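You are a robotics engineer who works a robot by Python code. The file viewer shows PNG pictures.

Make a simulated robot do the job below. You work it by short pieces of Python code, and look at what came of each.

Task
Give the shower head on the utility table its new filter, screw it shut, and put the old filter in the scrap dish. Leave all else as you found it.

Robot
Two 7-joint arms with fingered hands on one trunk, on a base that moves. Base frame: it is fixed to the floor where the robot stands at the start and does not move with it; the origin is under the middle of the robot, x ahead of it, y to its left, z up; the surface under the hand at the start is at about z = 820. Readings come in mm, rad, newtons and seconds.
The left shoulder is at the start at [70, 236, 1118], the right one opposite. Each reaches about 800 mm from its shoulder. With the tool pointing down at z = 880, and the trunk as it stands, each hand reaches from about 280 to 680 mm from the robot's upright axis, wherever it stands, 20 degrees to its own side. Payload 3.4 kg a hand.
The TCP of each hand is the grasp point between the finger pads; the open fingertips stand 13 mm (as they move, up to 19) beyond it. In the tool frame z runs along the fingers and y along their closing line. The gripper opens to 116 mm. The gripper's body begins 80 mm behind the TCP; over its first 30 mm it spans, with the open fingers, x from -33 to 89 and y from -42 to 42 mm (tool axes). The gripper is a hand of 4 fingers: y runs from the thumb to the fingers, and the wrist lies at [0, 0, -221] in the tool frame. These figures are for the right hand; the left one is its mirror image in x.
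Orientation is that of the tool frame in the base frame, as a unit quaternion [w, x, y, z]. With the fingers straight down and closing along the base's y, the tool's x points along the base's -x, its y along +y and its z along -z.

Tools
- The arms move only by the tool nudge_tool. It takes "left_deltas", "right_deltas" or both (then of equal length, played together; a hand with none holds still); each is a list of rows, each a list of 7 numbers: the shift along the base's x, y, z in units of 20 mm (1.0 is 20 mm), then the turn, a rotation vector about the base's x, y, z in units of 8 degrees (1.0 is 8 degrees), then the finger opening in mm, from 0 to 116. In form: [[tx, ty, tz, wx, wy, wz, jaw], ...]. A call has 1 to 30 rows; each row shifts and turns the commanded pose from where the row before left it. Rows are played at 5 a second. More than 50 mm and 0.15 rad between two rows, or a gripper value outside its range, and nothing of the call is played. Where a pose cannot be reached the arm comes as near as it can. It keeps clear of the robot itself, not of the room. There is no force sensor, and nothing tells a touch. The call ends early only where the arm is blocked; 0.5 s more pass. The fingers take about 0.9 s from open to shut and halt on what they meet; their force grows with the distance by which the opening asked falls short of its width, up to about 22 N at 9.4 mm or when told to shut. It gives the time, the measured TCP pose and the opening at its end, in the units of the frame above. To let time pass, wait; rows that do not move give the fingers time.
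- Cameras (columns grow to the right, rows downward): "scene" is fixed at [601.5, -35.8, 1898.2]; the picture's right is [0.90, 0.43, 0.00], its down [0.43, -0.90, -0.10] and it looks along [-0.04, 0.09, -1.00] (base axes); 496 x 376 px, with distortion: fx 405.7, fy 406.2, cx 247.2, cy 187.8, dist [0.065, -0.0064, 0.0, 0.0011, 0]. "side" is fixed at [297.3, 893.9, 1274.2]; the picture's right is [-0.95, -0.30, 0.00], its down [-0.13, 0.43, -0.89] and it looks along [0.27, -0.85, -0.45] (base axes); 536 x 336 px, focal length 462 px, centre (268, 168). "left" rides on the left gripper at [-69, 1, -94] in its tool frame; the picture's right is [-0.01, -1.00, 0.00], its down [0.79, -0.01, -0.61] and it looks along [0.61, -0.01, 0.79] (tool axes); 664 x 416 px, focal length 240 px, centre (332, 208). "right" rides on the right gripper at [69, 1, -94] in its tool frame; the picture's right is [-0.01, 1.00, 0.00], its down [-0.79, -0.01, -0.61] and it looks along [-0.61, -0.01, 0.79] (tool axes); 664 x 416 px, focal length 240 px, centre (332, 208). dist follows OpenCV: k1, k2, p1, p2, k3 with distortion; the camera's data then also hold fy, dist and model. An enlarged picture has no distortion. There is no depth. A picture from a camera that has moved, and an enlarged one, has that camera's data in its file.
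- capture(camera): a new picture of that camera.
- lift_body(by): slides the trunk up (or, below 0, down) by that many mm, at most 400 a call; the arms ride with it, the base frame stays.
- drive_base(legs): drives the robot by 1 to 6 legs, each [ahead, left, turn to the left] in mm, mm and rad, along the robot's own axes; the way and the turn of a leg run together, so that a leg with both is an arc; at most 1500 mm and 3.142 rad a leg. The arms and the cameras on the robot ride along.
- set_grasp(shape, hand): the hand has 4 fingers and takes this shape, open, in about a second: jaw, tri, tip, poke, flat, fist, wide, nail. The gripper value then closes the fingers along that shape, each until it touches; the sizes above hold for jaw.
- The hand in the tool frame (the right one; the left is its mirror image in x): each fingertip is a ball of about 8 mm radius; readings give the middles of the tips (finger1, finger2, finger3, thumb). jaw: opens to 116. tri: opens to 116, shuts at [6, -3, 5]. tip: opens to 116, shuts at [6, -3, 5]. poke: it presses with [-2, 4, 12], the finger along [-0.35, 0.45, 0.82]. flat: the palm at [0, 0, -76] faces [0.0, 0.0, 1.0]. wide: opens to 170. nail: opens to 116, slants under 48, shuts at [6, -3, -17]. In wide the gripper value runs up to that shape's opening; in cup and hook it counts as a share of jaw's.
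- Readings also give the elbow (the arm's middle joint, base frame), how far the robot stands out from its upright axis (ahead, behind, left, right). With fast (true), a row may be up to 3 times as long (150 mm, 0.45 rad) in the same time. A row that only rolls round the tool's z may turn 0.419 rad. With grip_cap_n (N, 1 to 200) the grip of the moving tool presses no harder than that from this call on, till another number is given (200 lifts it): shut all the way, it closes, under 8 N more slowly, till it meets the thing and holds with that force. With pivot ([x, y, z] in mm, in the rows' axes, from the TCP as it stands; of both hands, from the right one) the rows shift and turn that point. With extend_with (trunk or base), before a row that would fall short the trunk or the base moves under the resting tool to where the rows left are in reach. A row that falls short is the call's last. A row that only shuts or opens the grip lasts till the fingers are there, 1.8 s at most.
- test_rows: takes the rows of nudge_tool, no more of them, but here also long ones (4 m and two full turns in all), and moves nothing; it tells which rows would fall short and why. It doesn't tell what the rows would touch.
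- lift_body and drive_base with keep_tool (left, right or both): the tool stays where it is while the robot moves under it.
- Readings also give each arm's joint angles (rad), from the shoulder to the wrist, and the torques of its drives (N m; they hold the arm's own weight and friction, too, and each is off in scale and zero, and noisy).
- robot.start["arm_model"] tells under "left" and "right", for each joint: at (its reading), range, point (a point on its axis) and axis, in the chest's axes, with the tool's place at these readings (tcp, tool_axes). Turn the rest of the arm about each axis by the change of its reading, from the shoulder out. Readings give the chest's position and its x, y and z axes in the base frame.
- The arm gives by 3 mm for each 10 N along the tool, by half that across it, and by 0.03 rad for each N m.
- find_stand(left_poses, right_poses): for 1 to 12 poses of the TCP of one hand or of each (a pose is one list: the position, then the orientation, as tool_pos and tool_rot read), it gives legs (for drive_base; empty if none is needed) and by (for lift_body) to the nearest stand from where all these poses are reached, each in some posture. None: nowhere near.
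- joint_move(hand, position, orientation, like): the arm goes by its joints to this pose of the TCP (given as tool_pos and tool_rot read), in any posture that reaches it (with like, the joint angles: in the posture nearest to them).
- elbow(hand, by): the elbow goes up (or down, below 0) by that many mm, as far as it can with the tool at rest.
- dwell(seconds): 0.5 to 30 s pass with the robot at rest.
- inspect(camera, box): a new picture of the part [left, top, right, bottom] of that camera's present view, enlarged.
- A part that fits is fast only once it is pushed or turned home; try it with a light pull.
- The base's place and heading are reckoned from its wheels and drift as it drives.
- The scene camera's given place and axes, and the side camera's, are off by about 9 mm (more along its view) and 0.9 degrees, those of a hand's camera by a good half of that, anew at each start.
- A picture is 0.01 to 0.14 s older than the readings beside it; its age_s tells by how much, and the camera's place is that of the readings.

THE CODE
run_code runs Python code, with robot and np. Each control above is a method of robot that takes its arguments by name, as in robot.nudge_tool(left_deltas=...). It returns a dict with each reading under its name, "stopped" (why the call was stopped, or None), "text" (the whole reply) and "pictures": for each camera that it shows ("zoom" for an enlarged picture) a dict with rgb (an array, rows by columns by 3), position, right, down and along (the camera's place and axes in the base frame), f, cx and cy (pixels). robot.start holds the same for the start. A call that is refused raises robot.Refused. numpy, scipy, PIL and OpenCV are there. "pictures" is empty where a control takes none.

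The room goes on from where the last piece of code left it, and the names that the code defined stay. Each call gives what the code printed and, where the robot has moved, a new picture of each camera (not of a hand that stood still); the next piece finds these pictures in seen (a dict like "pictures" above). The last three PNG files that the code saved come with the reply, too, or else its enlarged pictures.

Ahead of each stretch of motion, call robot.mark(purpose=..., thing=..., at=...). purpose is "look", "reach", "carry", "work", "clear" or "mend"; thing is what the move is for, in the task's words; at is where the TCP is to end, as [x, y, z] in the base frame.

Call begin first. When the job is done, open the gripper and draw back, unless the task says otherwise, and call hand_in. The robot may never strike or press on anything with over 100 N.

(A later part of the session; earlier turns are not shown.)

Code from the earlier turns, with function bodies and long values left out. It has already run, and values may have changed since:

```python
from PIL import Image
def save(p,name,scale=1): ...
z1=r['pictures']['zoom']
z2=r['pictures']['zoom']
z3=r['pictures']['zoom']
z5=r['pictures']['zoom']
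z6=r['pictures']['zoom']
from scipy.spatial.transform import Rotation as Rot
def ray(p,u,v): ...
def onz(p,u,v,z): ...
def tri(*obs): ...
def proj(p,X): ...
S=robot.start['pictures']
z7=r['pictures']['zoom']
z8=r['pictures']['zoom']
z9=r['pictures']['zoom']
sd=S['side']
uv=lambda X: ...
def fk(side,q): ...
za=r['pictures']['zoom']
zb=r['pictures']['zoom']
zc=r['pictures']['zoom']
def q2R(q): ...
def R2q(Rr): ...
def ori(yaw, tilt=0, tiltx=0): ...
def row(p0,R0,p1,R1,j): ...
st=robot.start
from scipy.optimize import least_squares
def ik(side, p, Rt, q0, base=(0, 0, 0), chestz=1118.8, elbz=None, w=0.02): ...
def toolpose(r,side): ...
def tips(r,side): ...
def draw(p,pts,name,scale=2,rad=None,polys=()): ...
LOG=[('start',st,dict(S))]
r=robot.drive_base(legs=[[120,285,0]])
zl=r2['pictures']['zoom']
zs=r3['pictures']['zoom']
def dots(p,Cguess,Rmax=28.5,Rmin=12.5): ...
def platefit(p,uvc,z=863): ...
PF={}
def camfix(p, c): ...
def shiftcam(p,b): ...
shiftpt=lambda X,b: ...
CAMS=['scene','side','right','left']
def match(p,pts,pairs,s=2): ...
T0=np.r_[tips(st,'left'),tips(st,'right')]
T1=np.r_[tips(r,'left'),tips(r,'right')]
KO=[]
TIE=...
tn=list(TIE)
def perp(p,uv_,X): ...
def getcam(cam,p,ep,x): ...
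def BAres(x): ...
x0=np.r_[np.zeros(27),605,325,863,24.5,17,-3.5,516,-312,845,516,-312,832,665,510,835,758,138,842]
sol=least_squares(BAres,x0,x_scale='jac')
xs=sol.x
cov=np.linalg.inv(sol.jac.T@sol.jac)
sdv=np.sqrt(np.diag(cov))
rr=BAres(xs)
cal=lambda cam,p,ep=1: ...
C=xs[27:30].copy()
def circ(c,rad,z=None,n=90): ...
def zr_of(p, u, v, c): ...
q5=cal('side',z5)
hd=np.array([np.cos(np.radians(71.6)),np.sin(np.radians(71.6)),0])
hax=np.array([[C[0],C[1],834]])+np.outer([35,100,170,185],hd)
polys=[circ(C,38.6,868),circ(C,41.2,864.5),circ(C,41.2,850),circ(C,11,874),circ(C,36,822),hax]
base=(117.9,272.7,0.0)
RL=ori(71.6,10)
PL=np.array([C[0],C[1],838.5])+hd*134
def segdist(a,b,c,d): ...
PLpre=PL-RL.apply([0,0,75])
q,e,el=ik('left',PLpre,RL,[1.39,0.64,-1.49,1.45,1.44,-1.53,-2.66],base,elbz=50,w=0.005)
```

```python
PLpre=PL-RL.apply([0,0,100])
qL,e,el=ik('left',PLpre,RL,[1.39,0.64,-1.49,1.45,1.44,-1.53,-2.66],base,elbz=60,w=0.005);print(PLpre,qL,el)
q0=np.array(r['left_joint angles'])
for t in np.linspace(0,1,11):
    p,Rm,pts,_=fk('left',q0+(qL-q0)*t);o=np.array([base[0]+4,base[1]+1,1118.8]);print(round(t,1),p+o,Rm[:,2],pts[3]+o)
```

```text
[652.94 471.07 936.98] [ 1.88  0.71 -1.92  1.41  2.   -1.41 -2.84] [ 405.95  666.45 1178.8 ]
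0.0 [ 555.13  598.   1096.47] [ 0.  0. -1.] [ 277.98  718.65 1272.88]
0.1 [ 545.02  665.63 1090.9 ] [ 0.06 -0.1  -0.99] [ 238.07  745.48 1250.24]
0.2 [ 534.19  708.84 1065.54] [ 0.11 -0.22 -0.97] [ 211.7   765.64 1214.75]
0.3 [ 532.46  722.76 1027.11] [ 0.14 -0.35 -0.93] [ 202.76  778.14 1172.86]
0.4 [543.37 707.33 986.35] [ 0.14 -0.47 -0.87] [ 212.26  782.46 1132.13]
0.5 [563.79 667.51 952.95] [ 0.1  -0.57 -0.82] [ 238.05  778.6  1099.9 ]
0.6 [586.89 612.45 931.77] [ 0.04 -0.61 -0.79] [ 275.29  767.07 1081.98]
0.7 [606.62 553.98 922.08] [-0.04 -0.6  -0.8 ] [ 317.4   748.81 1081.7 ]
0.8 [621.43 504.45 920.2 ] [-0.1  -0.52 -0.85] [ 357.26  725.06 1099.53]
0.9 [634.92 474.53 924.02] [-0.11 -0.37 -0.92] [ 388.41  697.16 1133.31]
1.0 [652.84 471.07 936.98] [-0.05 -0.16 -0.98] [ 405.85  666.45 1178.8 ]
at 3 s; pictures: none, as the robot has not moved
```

```python
robot.mark(purpose='reach',thing='shower head handle',at=PL.tolist())
r=robot.joint_move(hand='left',position=PLpre.tolist(),orientation=R2q(RL),like=qL.tolist())
print(r['text'])
```

```text
time: 7.7
left_tool_pos: [652.9, 470.3, 936.1]
left_tool_rot: [-0.07, -0.584, 0.807, -0.052]
left_grip_width: 115.9
left_shape: jaw
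left_fingertips: [[-19.0, 65.7, 5.0], [19.5, 66.0, 5.2], [19.1, -65.9, 5.2], [-19.1, -66.6, 5.4]]
left_joint angles: [1.812, 0.747, -1.801, 1.443, 1.916, -1.464, -2.798]
left_joint torques: [13.44, -0.31, 6.71, -0.64, 0.11, -0.01, 0.02]
left_elbow: [405.4, 675.0, 1163.5]
right_tool_pos: [680.3, 175.1, 991.9]
right_tool_rot: [-0.001, 0.002, 1.0, -0.001]
right_grip_width: 115.8
right_shape: jaw
right_fingertips: [[19.3, 66.3, 4.4], [-18.8, 66.6, 5.2], [-18.9, -66.7, 5.4], [19.1, -66.2, 5.1]]
right_joint angles: [1.583, 0.311, -1.258, 1.154, -1.693, 1.864, 2.4]
right_joint torques: [22.25, -0.29, 7.95, 2.27, -0.21, -0.06, -0.1]
right_elbow: [460.2, -21.5, 1128.1]
trunk travel left (down, up): [-625.0, 315.0]
robot x, y, heading: [117.9, 272.8, -0.001]
stands out: [612.0, 263.0, 473.0, 368.0]
chest position: [123.7, 275.6, 1118.8]
chest axes: [[1.0, -0.0028, -0.0035], [0.0028, 1.0, -0.0006], [0.0035, 0.0005, 1.0]]
at 8 s; pictures: scene, left, side
```

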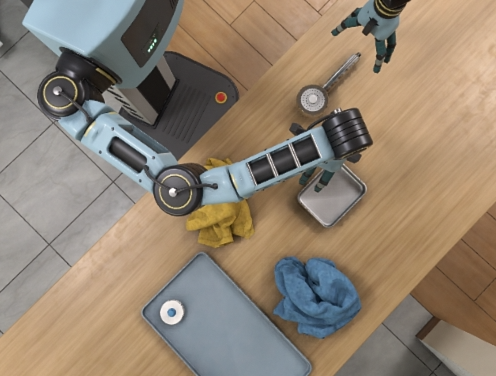

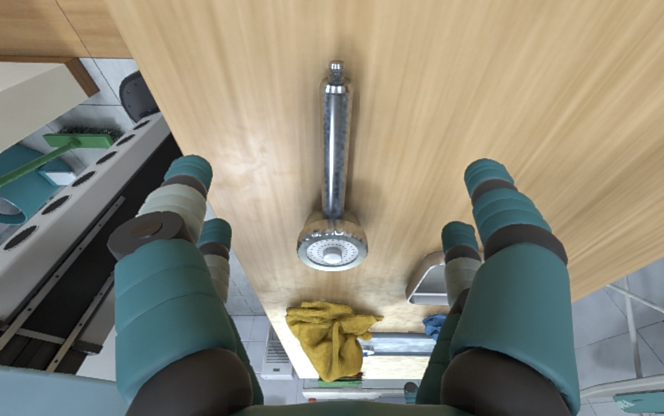

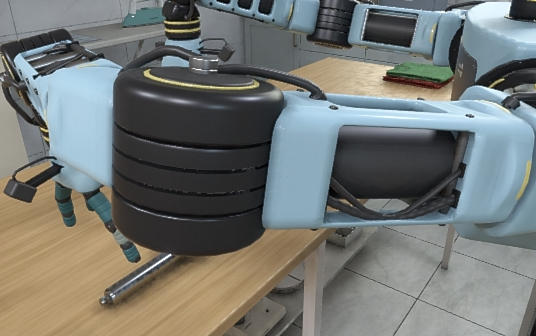

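```python
LOG.append(('lpre',r,dict(seen)))
zl2=robot.inspect(camera='left',box=[250,45,420,280])['pictures']['zoom']
hax=np.array([[C[0],C[1],833.3]])+np.outer([36,100,134,170,185],hd)
draw(cal('left',zl2),hax[1:4],'z1.png',2.5,13,polys=[circ(C,38.8,868),circ(C,41.3,850),hax])
zl3=robot.inspect(camera='left',box=[285,205,380,280])['pictures']['zoom']
cl=proj(cal('left',zl3),[C])[0]
_=platefit(cal('left',zl3),cl,865.06)
```

```text
[604.98 328.21  24.48  16.92] 42 42 phase -3.41 rms 0.1
at 8 s; pictures: z1.png
```

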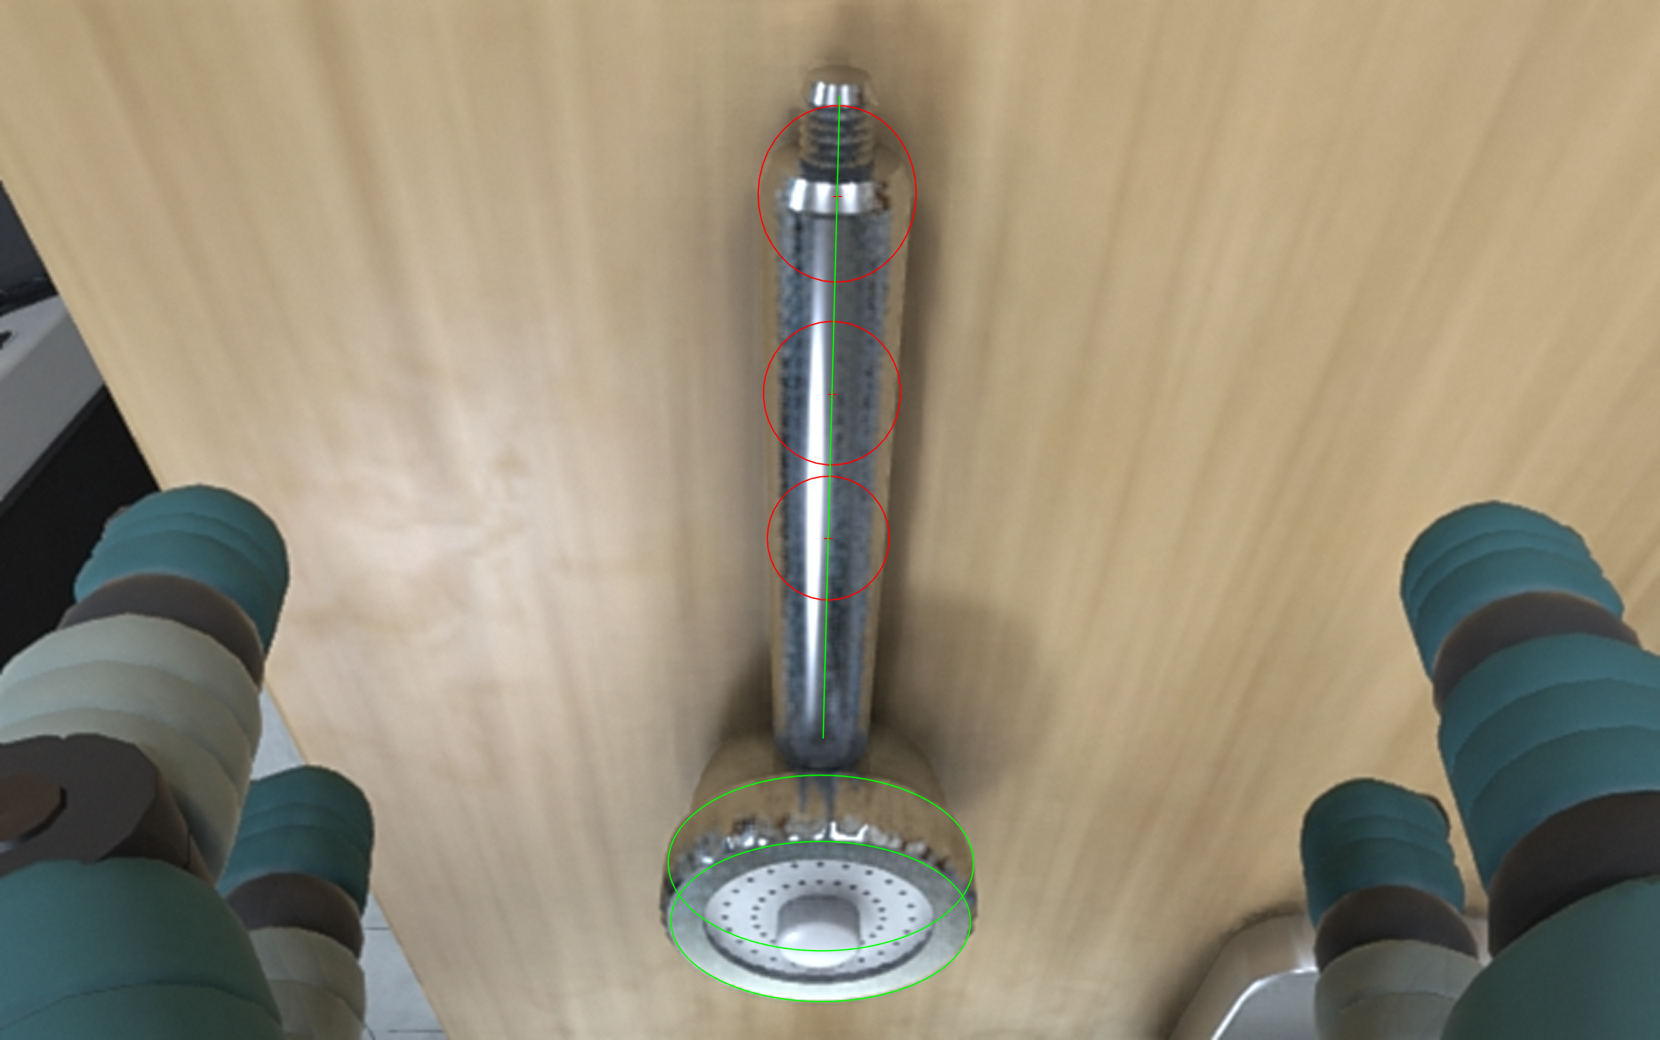

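```python
from scipy.spatial.transform import Slerp
CMD={'left':[PLpre.copy(),RL,116.0],'right':[np.array(r['right_tool_pos']),ori(0.0-0.1),116.0]}
CMD['right'][1]=q2R(r['right_tool_rot'])
def ease(n): 
    t=np.arange(1,n+1)/n;return 0.35*t+0.65*(3*t*t-2*t**3)
def seg(a,p=None,Rr=None,j=None,n=6,lin=False):
    p0,R0,j0=a;p=p0 if p is None else np.array(p,float);Rr=R0 if Rr is None else Rr;j=j0 if j is None else j
    rv=(Rr*R0.inv()).as_rotvec()
    return [[p0+(p-p0)*s,Rot.from_rotvec(rv*s)*R0,j0+(j-j0)*s] for s in (np.arange(1,n+1)/n if lin else ease(n))]
def rows(side,W):
    out=[];a=CMD[side]
    for b in W: out.append([float(v) for v in row(a[0],a[1],b[0],b[1],float(np.clip(b[2],0,116)))]);a=b
    return out
def brief(r):
    print('t',r['time'],'stopped',r['stopped'])
    for s in('left','right'):
        p,Rr=toolpose(r,s);print(s,p,'err',p-CMD[s][0],'roterr',np.degrees((Rr*CMD[s][1].inv()).as_rotvec()),'w',r[s+'_grip_width'],'q',r[s+'_joint angles'],'tq',r[s+'_joint torques'])
def go(left=None,right=None,test=False,**kw):
    global r
    a={}
    n=max(len(left or []),len(right or []))
    for s,W in(('left',left),('right',right)):
        if W: W=W+[W[-1]]*(n-len(W));a[s+'_deltas']=rows(s,W)
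    if test: print(robot.test_rows(**a)['text']);return
    r=robot.nudge_tool(**a,**kw)
    for s,W in(('left',left),('right',right)):
        if W: CMD[s]=list(W[-1])
    brief(r)
    if r['stopped']: print(r['text'])
    return r
C=np.array([605.1,327.8,865.1])
WL=seg(CMD['left'],PL,RL,48,n=8)
WR=seg(CMD['right'],[C[0],C[1],925],ori(0),112,n=8)
go(WL,WR,test=True)
robot.mark(purpose='reach',thing='shower head handle and ring',at=PL.tolist())
go(WL,WR)
if not r['stopped']:
    go(left=[[PL,RL,0]])
    print(r['left_fingertips'])
```

```text
every row is in reach
left fingertips at the last pose, as now bent (base frame): [[591.0, 492.0, 830.0], [579.0, 457.0, 837.0], [704.0, 415.0, 837.0], [716.0, 451.0, 830.0]]
right fingertips at the last pose, as now bent (base frame): [[585.0, 393.0, 920.0], [623.0, 393.0, 921.0], [623.0, 261.0, 920.0], [585.0, 261.0, 920.0]]
t 10.5 stopped None
left [646.7 453.3 837.8] err [-0.76 -1.3  -0.7 ] roterr [-0.04 -0.12  0.19] w 47.0 q [1.653, 0.705, -1.878, 1.457, 1.829, -1.253, -2.773] tq [12.83, -0.27, 6.45, -0.39, 0.07, 0.07, -0.02]
right [605.9 330.3 924.7] err [ 0.8  2.5 -0.3] roterr [-0.11  0.11 -0.23] w 111.5 q [1.494, 0.016, -1.375, 1.222, -1.712, 1.726, 2.759] tq [19.88, -0.29, 8.34, 2.3, -0.13, -0.03, -0.05]
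t 11.6 stopped None
left [646.9 453.3 838.1] err [-0.56 -1.3  -0.4 ] roterr [-0.04 -0.12  0.19] w 19.8 q [1.653, 0.705, -1.878, 1.457, 1.829, -1.255, -2.773] tq [12.58, -0.4, 5.89, -0.22, 0.11, -0.07, -0.02]
right [605.8 330.3 924.7] err [ 0.7  2.5 -0.3] roterr [-0.11  0.11 -0.23] w 111.5 q [1.494, 0.016, -1.375, 1.222, -1.712, 1.728, 2.759] tq [20.05, -1.08, 7.99, 2.1, -0.16, -0.11, -0.12]
[[-19.0, 21.3, 4.5], [18.9, 20.2, 5.0], [18.8, -19.4, 4.8], [-18.9, -17.9, 4.7]]
at 12 s; pictures: scene, right, left, side
```

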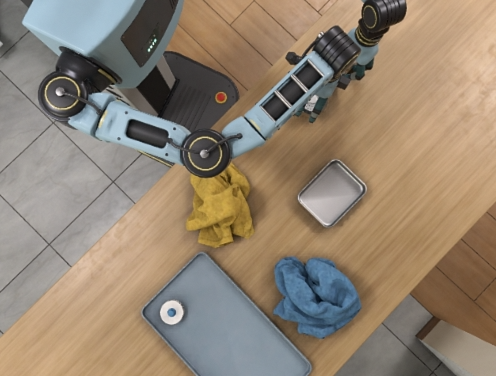

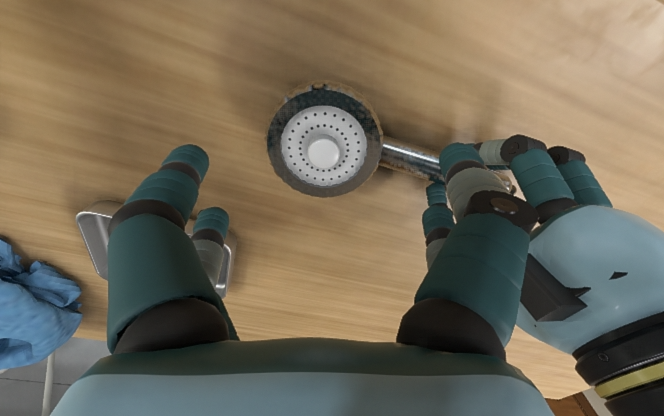

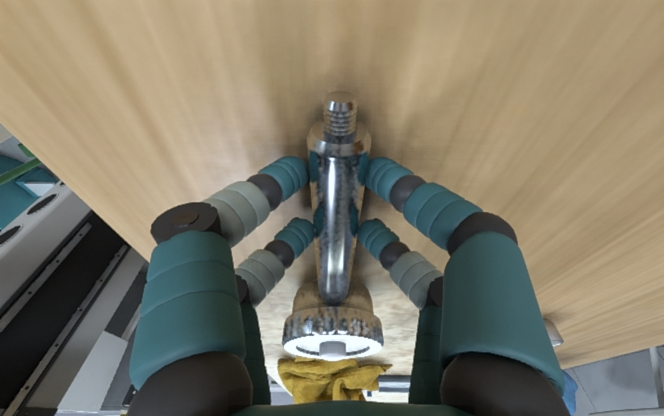

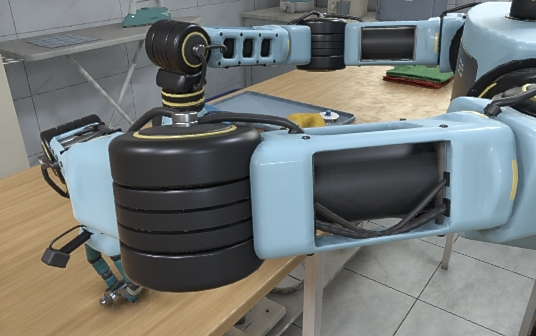

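```python
LOG.append(('rpre',r,dict(seen)))
def camtool(side):
    P=[];Q=[]
    for nm,rr_,pics in LOG:
        if side in pics:
            p,Rr=toolpose(rr_,side);c=pics[side]
            P.append(Rr.inv().apply(c['position']-p));Q.append((Rr.inv()*Rot.from_matrix(np.c_[c['right'],c['down'],c['along']])).as_quat())
    return np.array(P),Rot.from_quat(Q)
CT={}
for s in('left','right'):
    P,Q=camtool(s);print(s,P,Q.mean().as_matrix().T.round(4).tolist())
    CT[s]=(np.array([69 if s=='right' else -69,1,-94.]),Q.mean().as_matrix())
HC={s:xs[6*CAMS.index(s):6*CAMS.index(s)+6].copy() for s in('left','right')}
def intool(p,side):
    q=dict(p);q['position']=CT[side][0];q['right'],q['down'],q['along']=CT[side][1].T
    return camfix(q,HC[side])
def atpose(p,side,pos,Rr):
    q=intool(p,side);q['position']=pos+Rr.apply(q['position'])
    for k in('right','down','along'):q[k]=Rr.apply(q[k])
    return q
def plate3d(q,Cg,tilt=False):
    # q: picture with base-frame pose
    d=dots(q,np.array(Cg));X=np.array([onz(q,u,v,Cg[2]) for u,v in d])
    def res0(x):
        rr=np.linalg.norm(X[:,:2]-x[:2],axis=1);o=rr>20.6*x[2];return rr-np.where(o,24.36,16.85)*x[2]
    s=least_squares(res0,[Cg[0],Cg[1],1],loss='cauchy',f_scale=.3);ok=np.abs(res0(s.x))<0.7
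    d=d[ok];X=X[ok];rr=np.linalg.norm(X[:,:2]-s.x[:2],axis=1);o=rr>20.6*s.x[2]
    ang=np.degrees(np.arctan2(X[:,1]-s.x[1],X[:,0]-s.x[0]));ph=np.degrees(np.angle(np.exp(1j*np.radians(ang*24)).mean()))/24
    k=np.round((ang-ph)/15);R_=np.where(o,24.36,16.85)
    def res(x):
        a=np.radians(k*15+x[3]);P=np.c_[R_*np.cos(a),R_*np.sin(a),0*a]
        if tilt:P=Rot.from_rotvec(np.radians([x[4],x[5],0])).apply(P)
        return (proj(q,x[:3]+P)-d).ravel()
    s2=least_squares(res,[s.x[0],s.x[1],Cg[2],ph]+([0,0] if tilt else []),loss='cauchy',f_scale=1)
    return s2.x,len(d),round(float(np.std(res(s2.x))),2)
def zoom(cam,box): return robot.inspect(camera=cam,box=[int(b) for b in box])['pictures']['zoom']
zz=zoom('right',[250,70,400,205])
for q in (cal('right',zz),atpose(zz,'right',*toolpose(r,'right'))):
    print(plate3d(q,C),plate3d(q,C,True))
draw(cal('right',zz),[],'z1.png',2,polys=[circ(C,38.8,868),circ(C,41.3,850)])
zl4=zoom('left',[270,275,395,370]);draw(cal('left',zl4),[],'z2.png',2,polys=[circ(C,38.8,868),circ(C,41.3,850)])
```

```text
left [[-68.    -0.63 -95.1 ]
 [-67.61  -0.55 -94.63]
 [-69.8   -0.53 -97.61]
 [-69.96   0.43 -94.9 ]] [[-0.0092, -1.0, -0.0001], [0.7944, -0.0073, -0.6073], [0.6073, -0.0056, 0.7945]]
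right [[ 68.99   1.21 -92.86]
 [ 68.9    1.14 -94.77]
 [ 68.8    1.24 -94.87]
 [ 68.39   0.34 -93.96]] [[-0.008, 1.0, -0.001], [-0.7947, -0.007, -0.607], [-0.607, -0.0041, 0.7947]]
(array([605.35, 327.53, 866.49,  -3.32]), 48, 0.18) (array([605.41, 327.53, 866.34,  -3.37,  -0.25,  -0.25]), 48, 0.16)
(array([604.71, 328.34, 866.5 ,  -3.33]), 48, 0.18) (array([604.77, 328.33, 866.36,  -3.36,  -0.19,  -0.24]), 48, 0.16)
at 12 s; pictures: z1.png, z2.png
```

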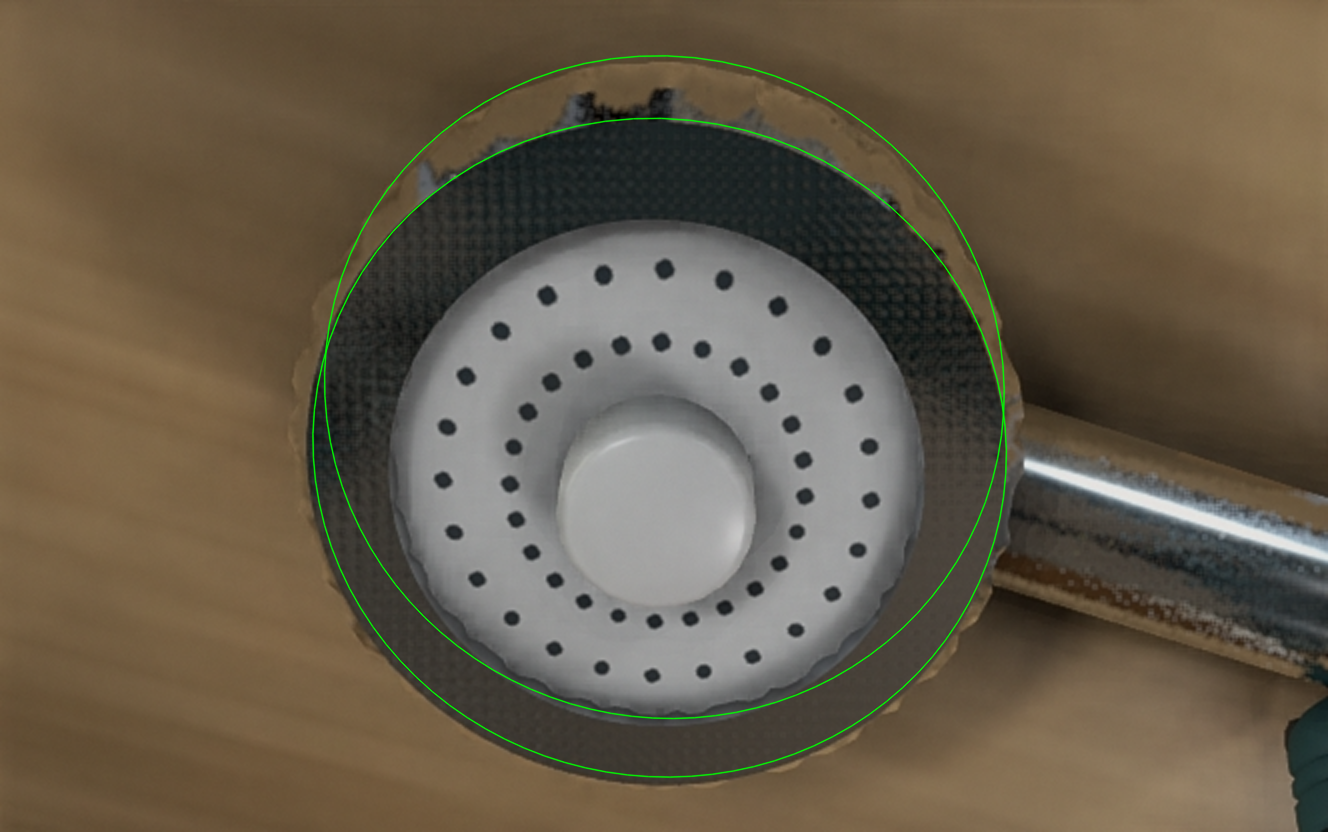

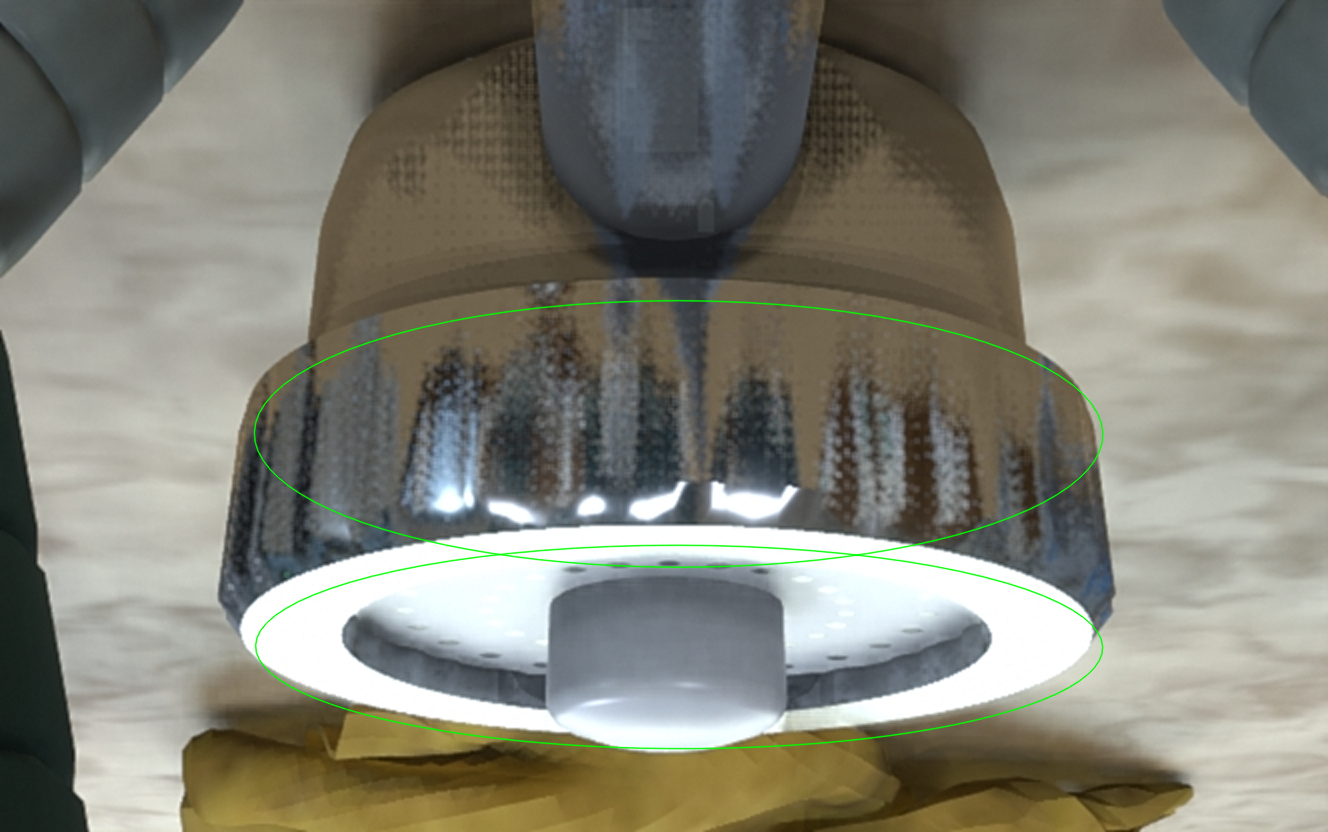

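```python
PR=CMD['right'][0]+np.array([-1.1,-2.0,865.0-924.7])
robot.mark(purpose='reach',thing='shower head face ring',at=[604.7,328.3,865])
go(right=seg(CMD['right'],PR,None,96,n=6))
def meas(show=None,box=[215,105,440,300],z=866):
    zz=zoom('right',box);p,Rr=toolpose(r,'right');q=atpose(zz,'right',p,Rr)
    x,n,e=plate3d(q,[p[0],p[1],z],True)
    tl=Rr.inv().apply(x[:3]-p);yaw=np.degrees(np.arctan2(-Rr.apply([1,0,0])[1],-Rr.apply([1,0,0])[0]))
    print('plate',x,'n',n,e,'| in tool',tl,'phase in tool',round((x[3]-yaw)%15,2),'yaw',round(yaw,1))
    if show: save(zz,show,1.5)
    return x,tl
meas()
go(right=[[PR,ori(0),0]]);print(r['right_fingertips'])
meas('z1.png')
```

```text
t 13.4 stopped None
left [646.6 453.4 837.7] err [-0.86 -1.2  -0.8 ] roterr [-0.34  0.09  0.09] w 19.4 q [1.651, 0.705, -1.876, 1.456, 1.833, -1.255, -2.777] tq [13.3, -0.25, 6.7, -0.66, 0.02, 0.15, -0.01]
right [603.5 325.  865.2] err [-0.5 -0.8 -0.1] roterr [-0.11  0.11 -0.23] w 95.4 q [1.401, 0.047, -1.442, 1.257, -1.772, 1.632, 2.763] tq [19.65, -0.66, 8.2, 2.55, -0.21, -0.14, -0.08]
plate [605.15 328.07 864.63  -3.    -0.13  -0.38] n 45 0.23 | in tool [-1.63  3.07  0.56] phase in tool 12.23 yaw -0.2
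t 15.2 stopped None
left [646.6 453.4 837.6] err [-0.86 -1.2  -0.9 ] roterr [-0.34  0.09  0.09] w 19.3 q [1.651, 0.707, -1.876, 1.456, 1.833, -1.255, -2.775] tq [13.7, -0.31, 6.72, -0.51, -0.02, 0.16, 0.02]
right [603.6 324.9 865. ] err [-0.4 -0.9 -0.3] roterr [-0.11  0.11 -0.34] w 63.3 q [1.401, 0.049, -1.442, 1.257, -1.772, 1.632, 2.765] tq [20.07, -1.52, 8.69, 2.75, -0.14, -0.17, -0.12]
[[18.6, 45.0, 4.7], [-19.2, 46.3, 5.2], [-19.2, -39.8, 5.2], [19.1, -37.4, 3.9]]
plate [605.22 328.18 864.61  -3.07  -0.15  -0.37] n 45 0.23 | in tool [-1.61  3.29  0.38] phase in tool 12.27 yaw -0.3
at 15 s; pictures: scene, right, side, z1.png
```

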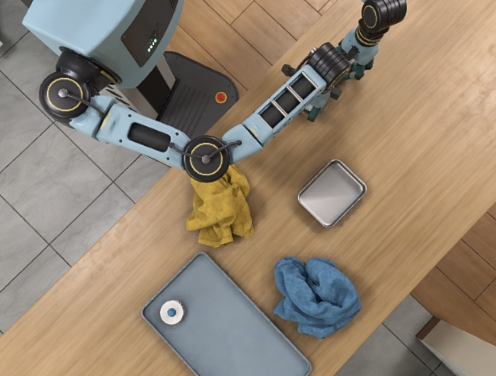

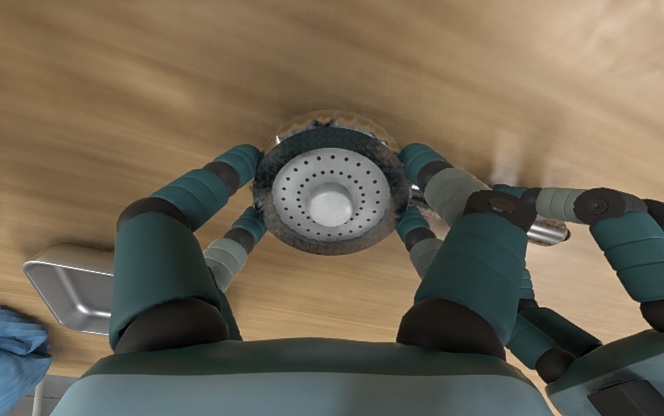

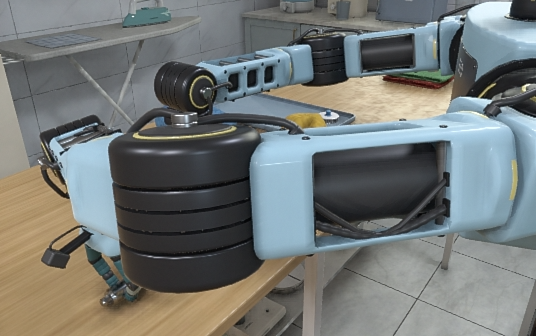

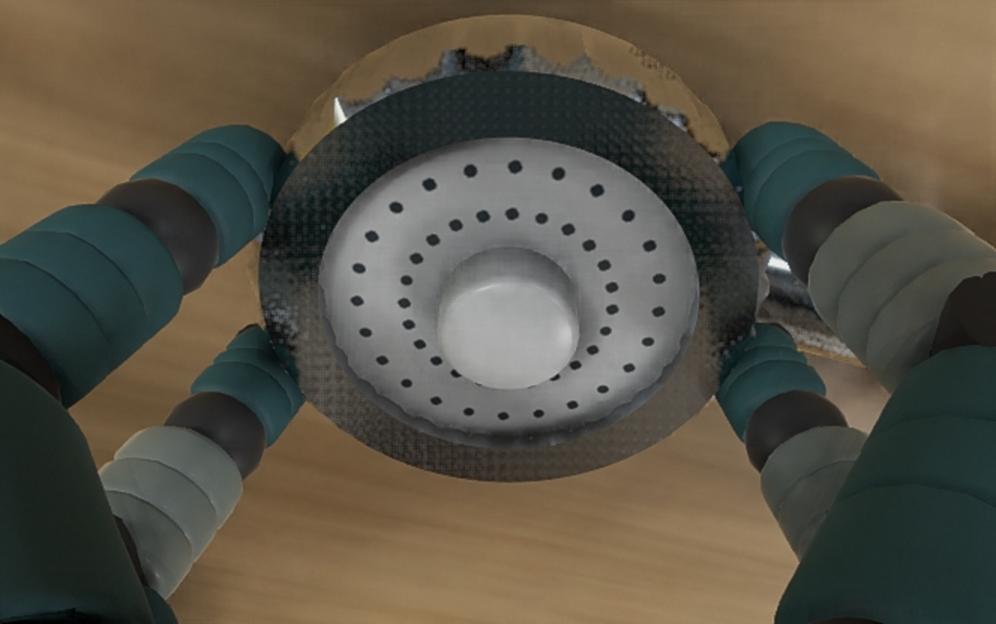

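```python
def yawof(Rr): x=Rr.apply([1,0,0]);return np.degrees(np.arctan2(-x[1],-x[0]))
def arc(a,ctr_tool,deg,dz=0,step=8.0,j=None,ramp=True):
    p0,R0,j0=a;c=p0+R0.apply([ctr_tool[0],ctr_tool[1],0]);n=int(np.ceil(abs(deg)/step))+(1 if ramp else 0)
    w=np.ones(n)
    if ramp: w[0]=w[-1]=0.5
    ss=np.cumsum(w)/w.sum();out=[]
    for s in ss:
        Rz=Rot.from_euler('z',deg*s,degrees=True);out.append([c+Rz.apply(p0-c)+[0,0,dz*s],Rz*R0,j0 if j is None else j])
    return out
ct=np.array([-1.9,3.4])
robot.mark(purpose='work',thing='shower head face ring (unscrew)',at=[605,328,865])
go(right=arc(CMD['right'],ct,37,0.3,step=6.5));print(r['right_fingertips'],r['left_fingertips'])
meas('z1.png')
zl5=zoom('left',[270,275,395,370]);save(zl5,'z2.png',1.5)
```

```text
t 17.3 stopped None
left [646.6 453.4 837.6] err [-0.86 -1.2  -0.9 ] roterr [-0.37 -0.08 -0.05] w 19.3 q [1.651, 0.707, -1.876, 1.457, 1.833, -1.255, -2.777] tq [13.44, -0.46, 6.86, -0.58, 0.09, 0.31, 0.05]
right [605.4 325.  865.7] err [-1.03 -0.34  0.1 ] roterr [-0.15  0.07 -0.02] w 62.8 q [1.424, 0.049, -1.471, 1.25, -1.742, 1.611, 2.112] tq [20.69, -1.95, 8.72, 2.95, 0.08, -0.07, -0.18]
[[18.7, 42.6, 5.6], [-19.2, 46.3, 5.2], [-19.3, -38.3, 5.6], [18.9, -36.4, 3.3]] [[-19.3, 17.9, 4.6], [19.3, 17.6, 5.3], [19.2, -16.3, 4.4], [-19.0, -15.9, 4.5]]
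plate [604.51 328.63 865.37  -3.16  -0.04  -0.43] n 38 0.23 | in tool [-1.47  3.44  0.32] phase in tool 4.86 yaw 37.0
at 17 s; pictures: scene, right, side, z1.png, z2.png
```

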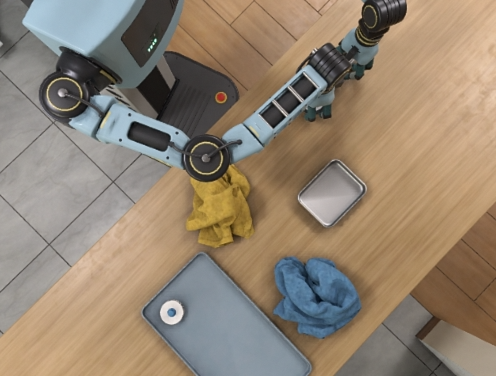

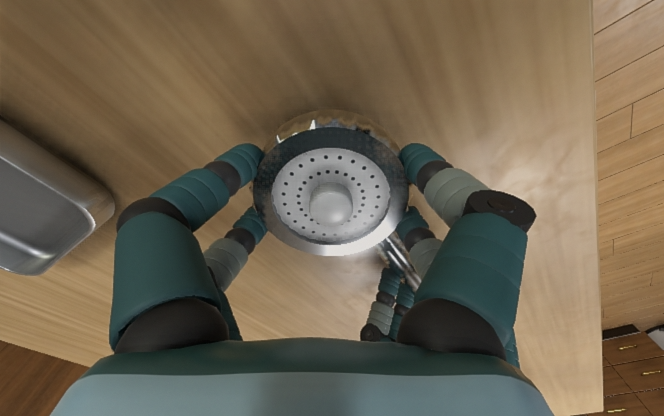

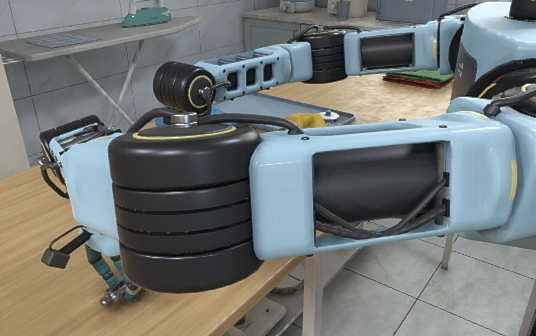

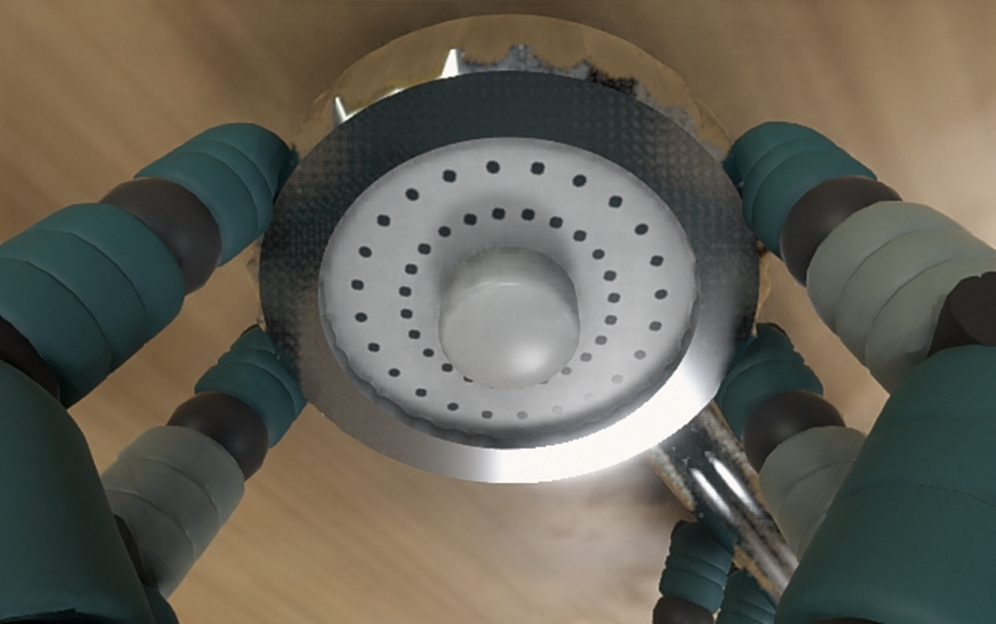

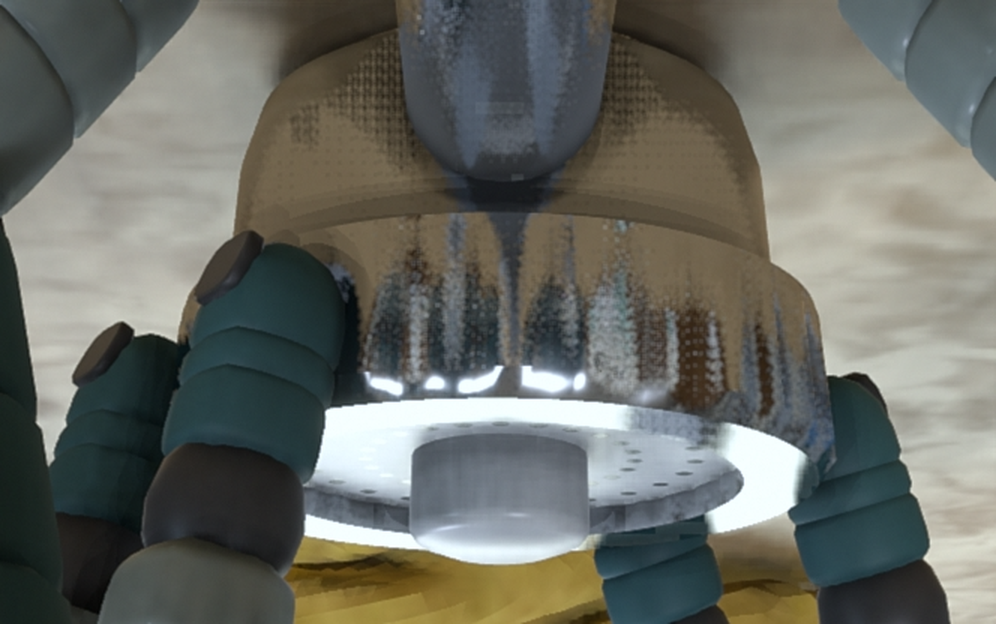

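```python
W=arc(CMD['right'],ct,168,168/360*4,step=8.3)
go(right=W,test=True)
go(right=W);print(r['right_fingertips'])
try: meas('z1.png')
except Exception as e: print(e)
zl6=zoom('left',[270,275,395,370]);save(zl6,'z2.png',1.5)
```

```text
every row is in reach
right fingertips at the last pose, as now bent (base frame): [[641.0, 301.0, 863.0], [607.0, 282.0, 863.0], [572.0, 359.0, 863.0], [607.0, 373.0, 864.0]]
t 22.3 stopped None
left [646.7 453.4 837.6] err [-0.76 -1.2  -0.9 ] roterr [-0.36 -0.06  0.2 ] w 18.7 q [1.651, 0.707, -1.876, 1.457, 1.833, -1.253, -2.775] tq [13.35, -0.71, 6.52, -0.69, -0.03, 0.11, 0.0]
right [605.5 332.1 867.3] err [-0.69 -0.98 -0.17] roterr [-0.22 -0.05  0.18] w 62.3 q [1.492, 0.021, -1.559, 1.216, -1.653, 1.553, -0.817] tq [21.07, -1.41, 8.81, 1.93, -0.07, -0.05, -0.11]
[[19.0, 43.4, 5.1], [-19.2, 46.3, 5.2], [-19.3, -38.3, 5.6], [18.9, -36.4, 3.3]]
plate [605.66 328.18 865.98  -3.19   0.17   0.14] n 29 0.22 | in tool [-1.52  3.61  1.34] phase in tool 1.63 yaw -154.8
at 22 s; pictures: scene, right, side, z1.png, z2.png
```

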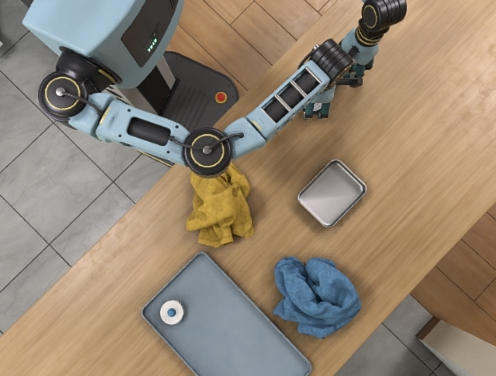

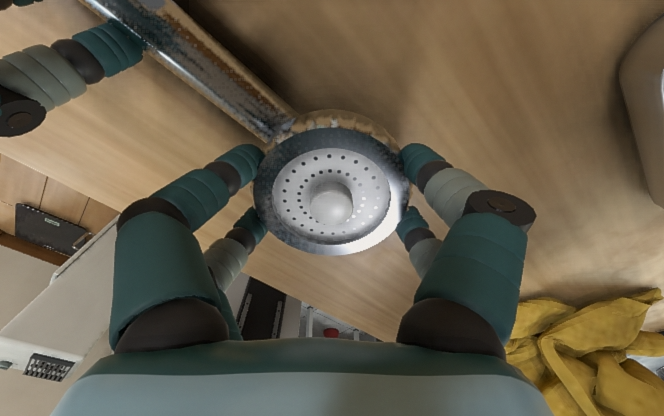

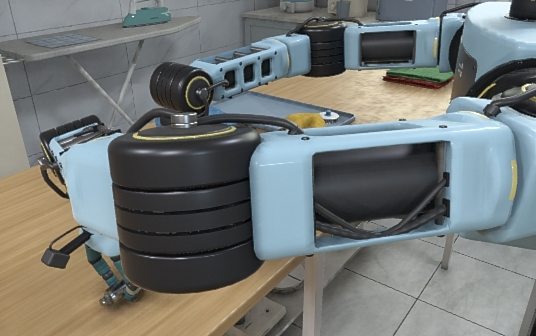

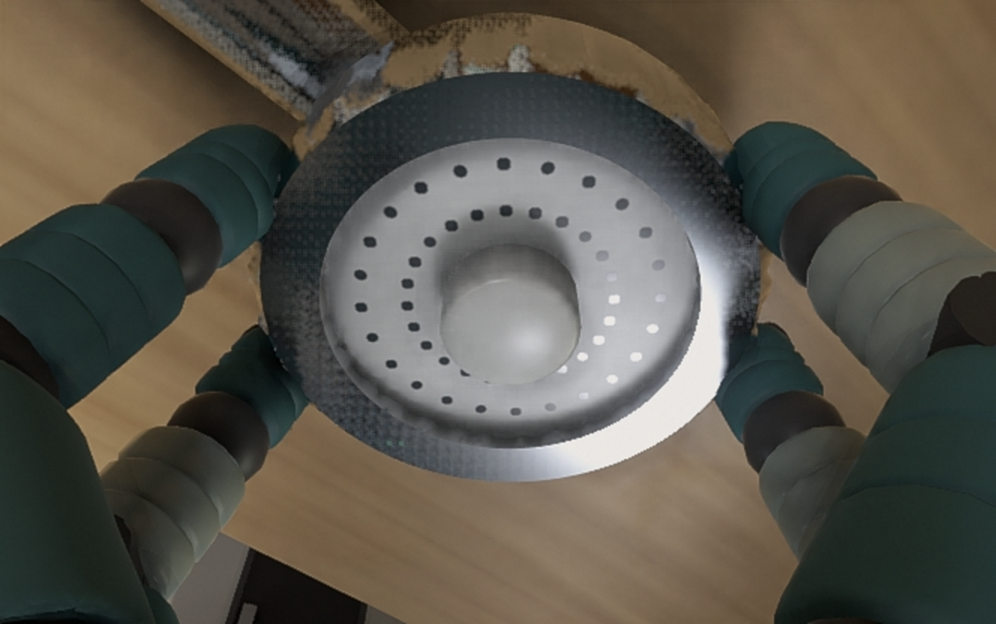

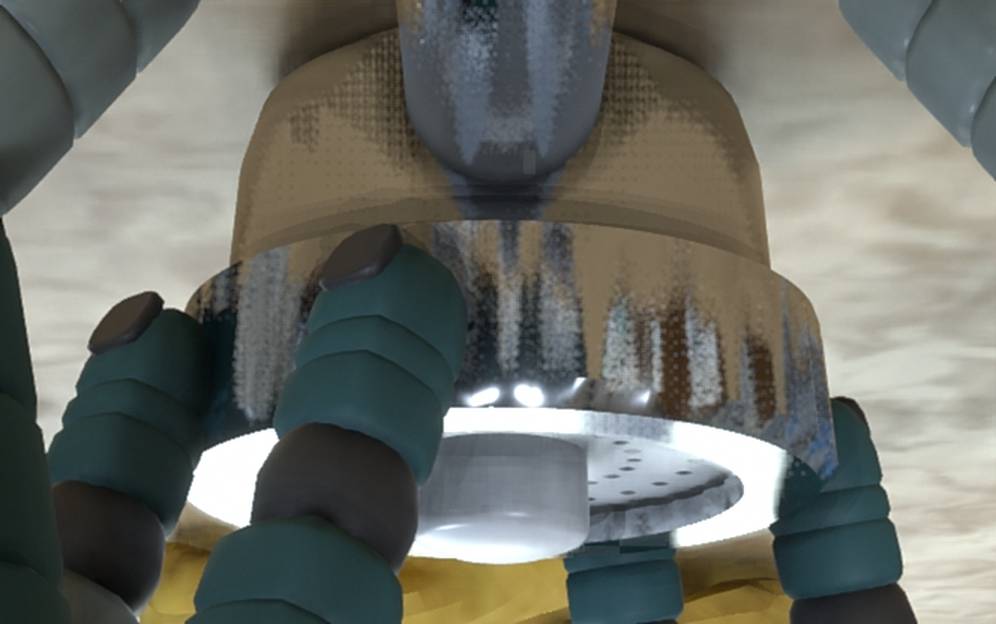

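```python
def roll(a,deg,j=None,step=23.0):
    p0,R0,j0=a;n=int(np.ceil(abs(deg)/step))+1;w=np.ones(n);w[0]=w[-1]=0.5
    return [[p0,Rot.from_euler('z',deg*s,degrees=True)*R0,j0 if j is None else j] for s in np.cumsum(w)/w.sum()]
CC=np.array([605.9,329.1,866.5])
a=CMD['right']
W=[[a[0],a[1],94]]
W+=[[CC,ori(205-8),94]]
W+=roll(W[-1],-197)
go(right=W)
x,tl=meas()
```

```text
t 26.3 stopped None
left [646.7 453.3 837.6] err [-0.76 -1.3  -0.9 ] roterr [-0.36 -0.06  0.2 ] w 19.1 q [1.651, 0.709, -1.876, 1.457, 1.833, -1.253, -2.775] tq [13.18, -0.58, 6.54, -0.52, -0.01, 0.0, -0.02]
right [604.6 327.4 865.9] err [-1.3 -1.7 -0.6] roterr [ 0.   -0.23  0.23] w 95.3 q [1.414, 0.037, -1.454, 1.244, -1.763, 1.62, 2.758] tq [21.01, -1.43, 8.52, 2.63, -0.16, -0.08, -0.09]
plate [604.43 327.18 864.97  -3.14  -0.04  -0.25] n 45 0.22 | in tool [ 0.17 -0.22  0.93] phase in tool 11.63 yaw 0.2
at 26 s; pictures: scene, right, side, 053_zoom.png
```

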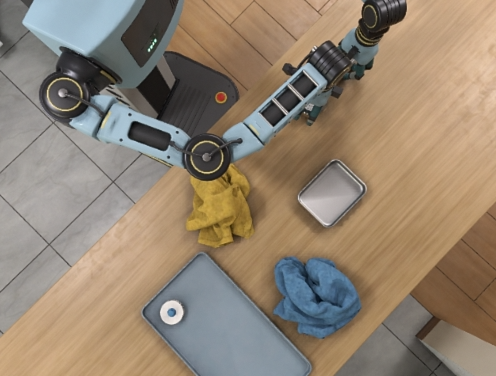

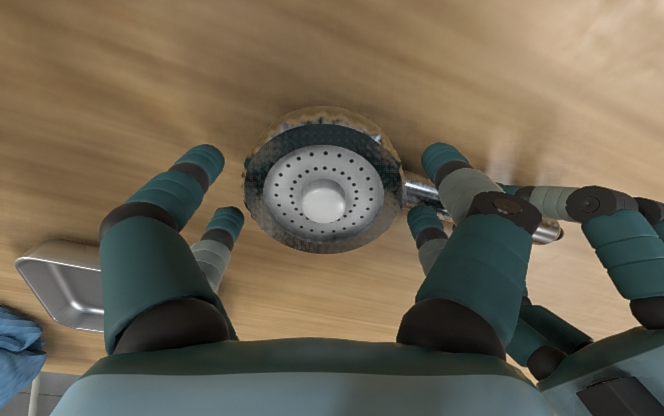

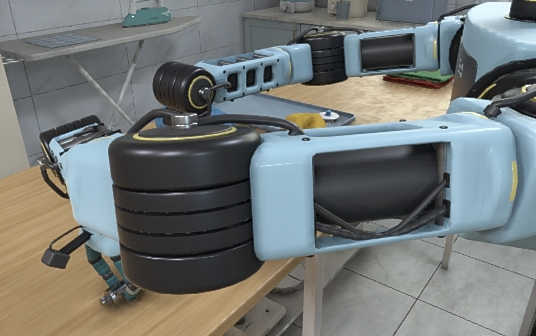

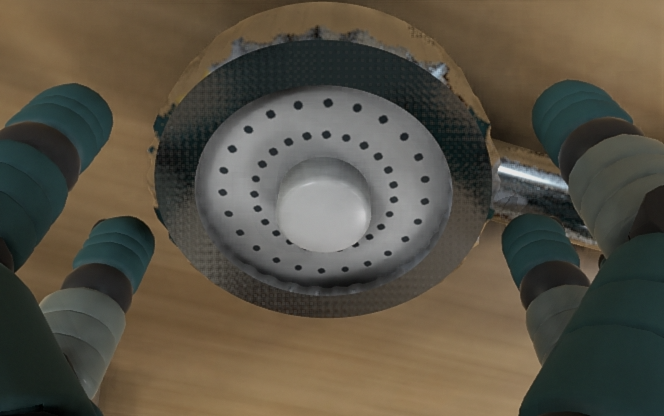

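```python
LB=[270,275,395,370]
zl_a=zoom('left',LB)
W=[[CC,ori(0),0]]
W+=[[CC+[0,0,1.2],ori(4),0],[CC+[0,0,2.6],ori(12),0]]
W+=roll(W[-1],193,step=16)
go(right=W);print(r['right_fingertips'])
try: meas('z1.png')
except Exception as e: print(e)
zl_b=zoom('left',LB)
Image.fromarray(np.vstack([zl4['rgb'][60:],zl_a['rgb'][60:],zl_b['rgb'][60:]])).save('z2.png')
```

```text
t 31.8 stopped None
left [646.9 453.2 837.8] err [-0.56 -1.4  -0.7 ] roterr [-0.45 -0.12  0.37] w 18.4 q [1.653, 0.709, -1.876, 1.459, 1.833, -1.253, -2.772] tq [13.09, -0.4, 5.92, -0.45, -0.18, -0.11, -0.11]
right [603.9 329.1 868.4] err [-2.   0.  -0.7] roterr [-0.14  0.09  0.07] w 65.1 q [1.496, 0.038, -1.56, 1.236, -1.644, 1.555, -0.812] tq [23.32, -0.81, 9.57, 1.67, -0.16, -0.03, -0.16]
[[19.2, 40.5, 5.1], [-19.0, 42.0, 4.6], [-18.9, -39.9, 4.7], [18.8, -40.5, 4.0]]
plate [604.24 328.77 866.28  -3.64   0.25   0.44] n 31 0.23 | in tool [0.17 0.44 2.12] phase in tool 1.29 yaw -154.9
at 32 s; pictures: scene, right, side, z1.png, z2.png
```

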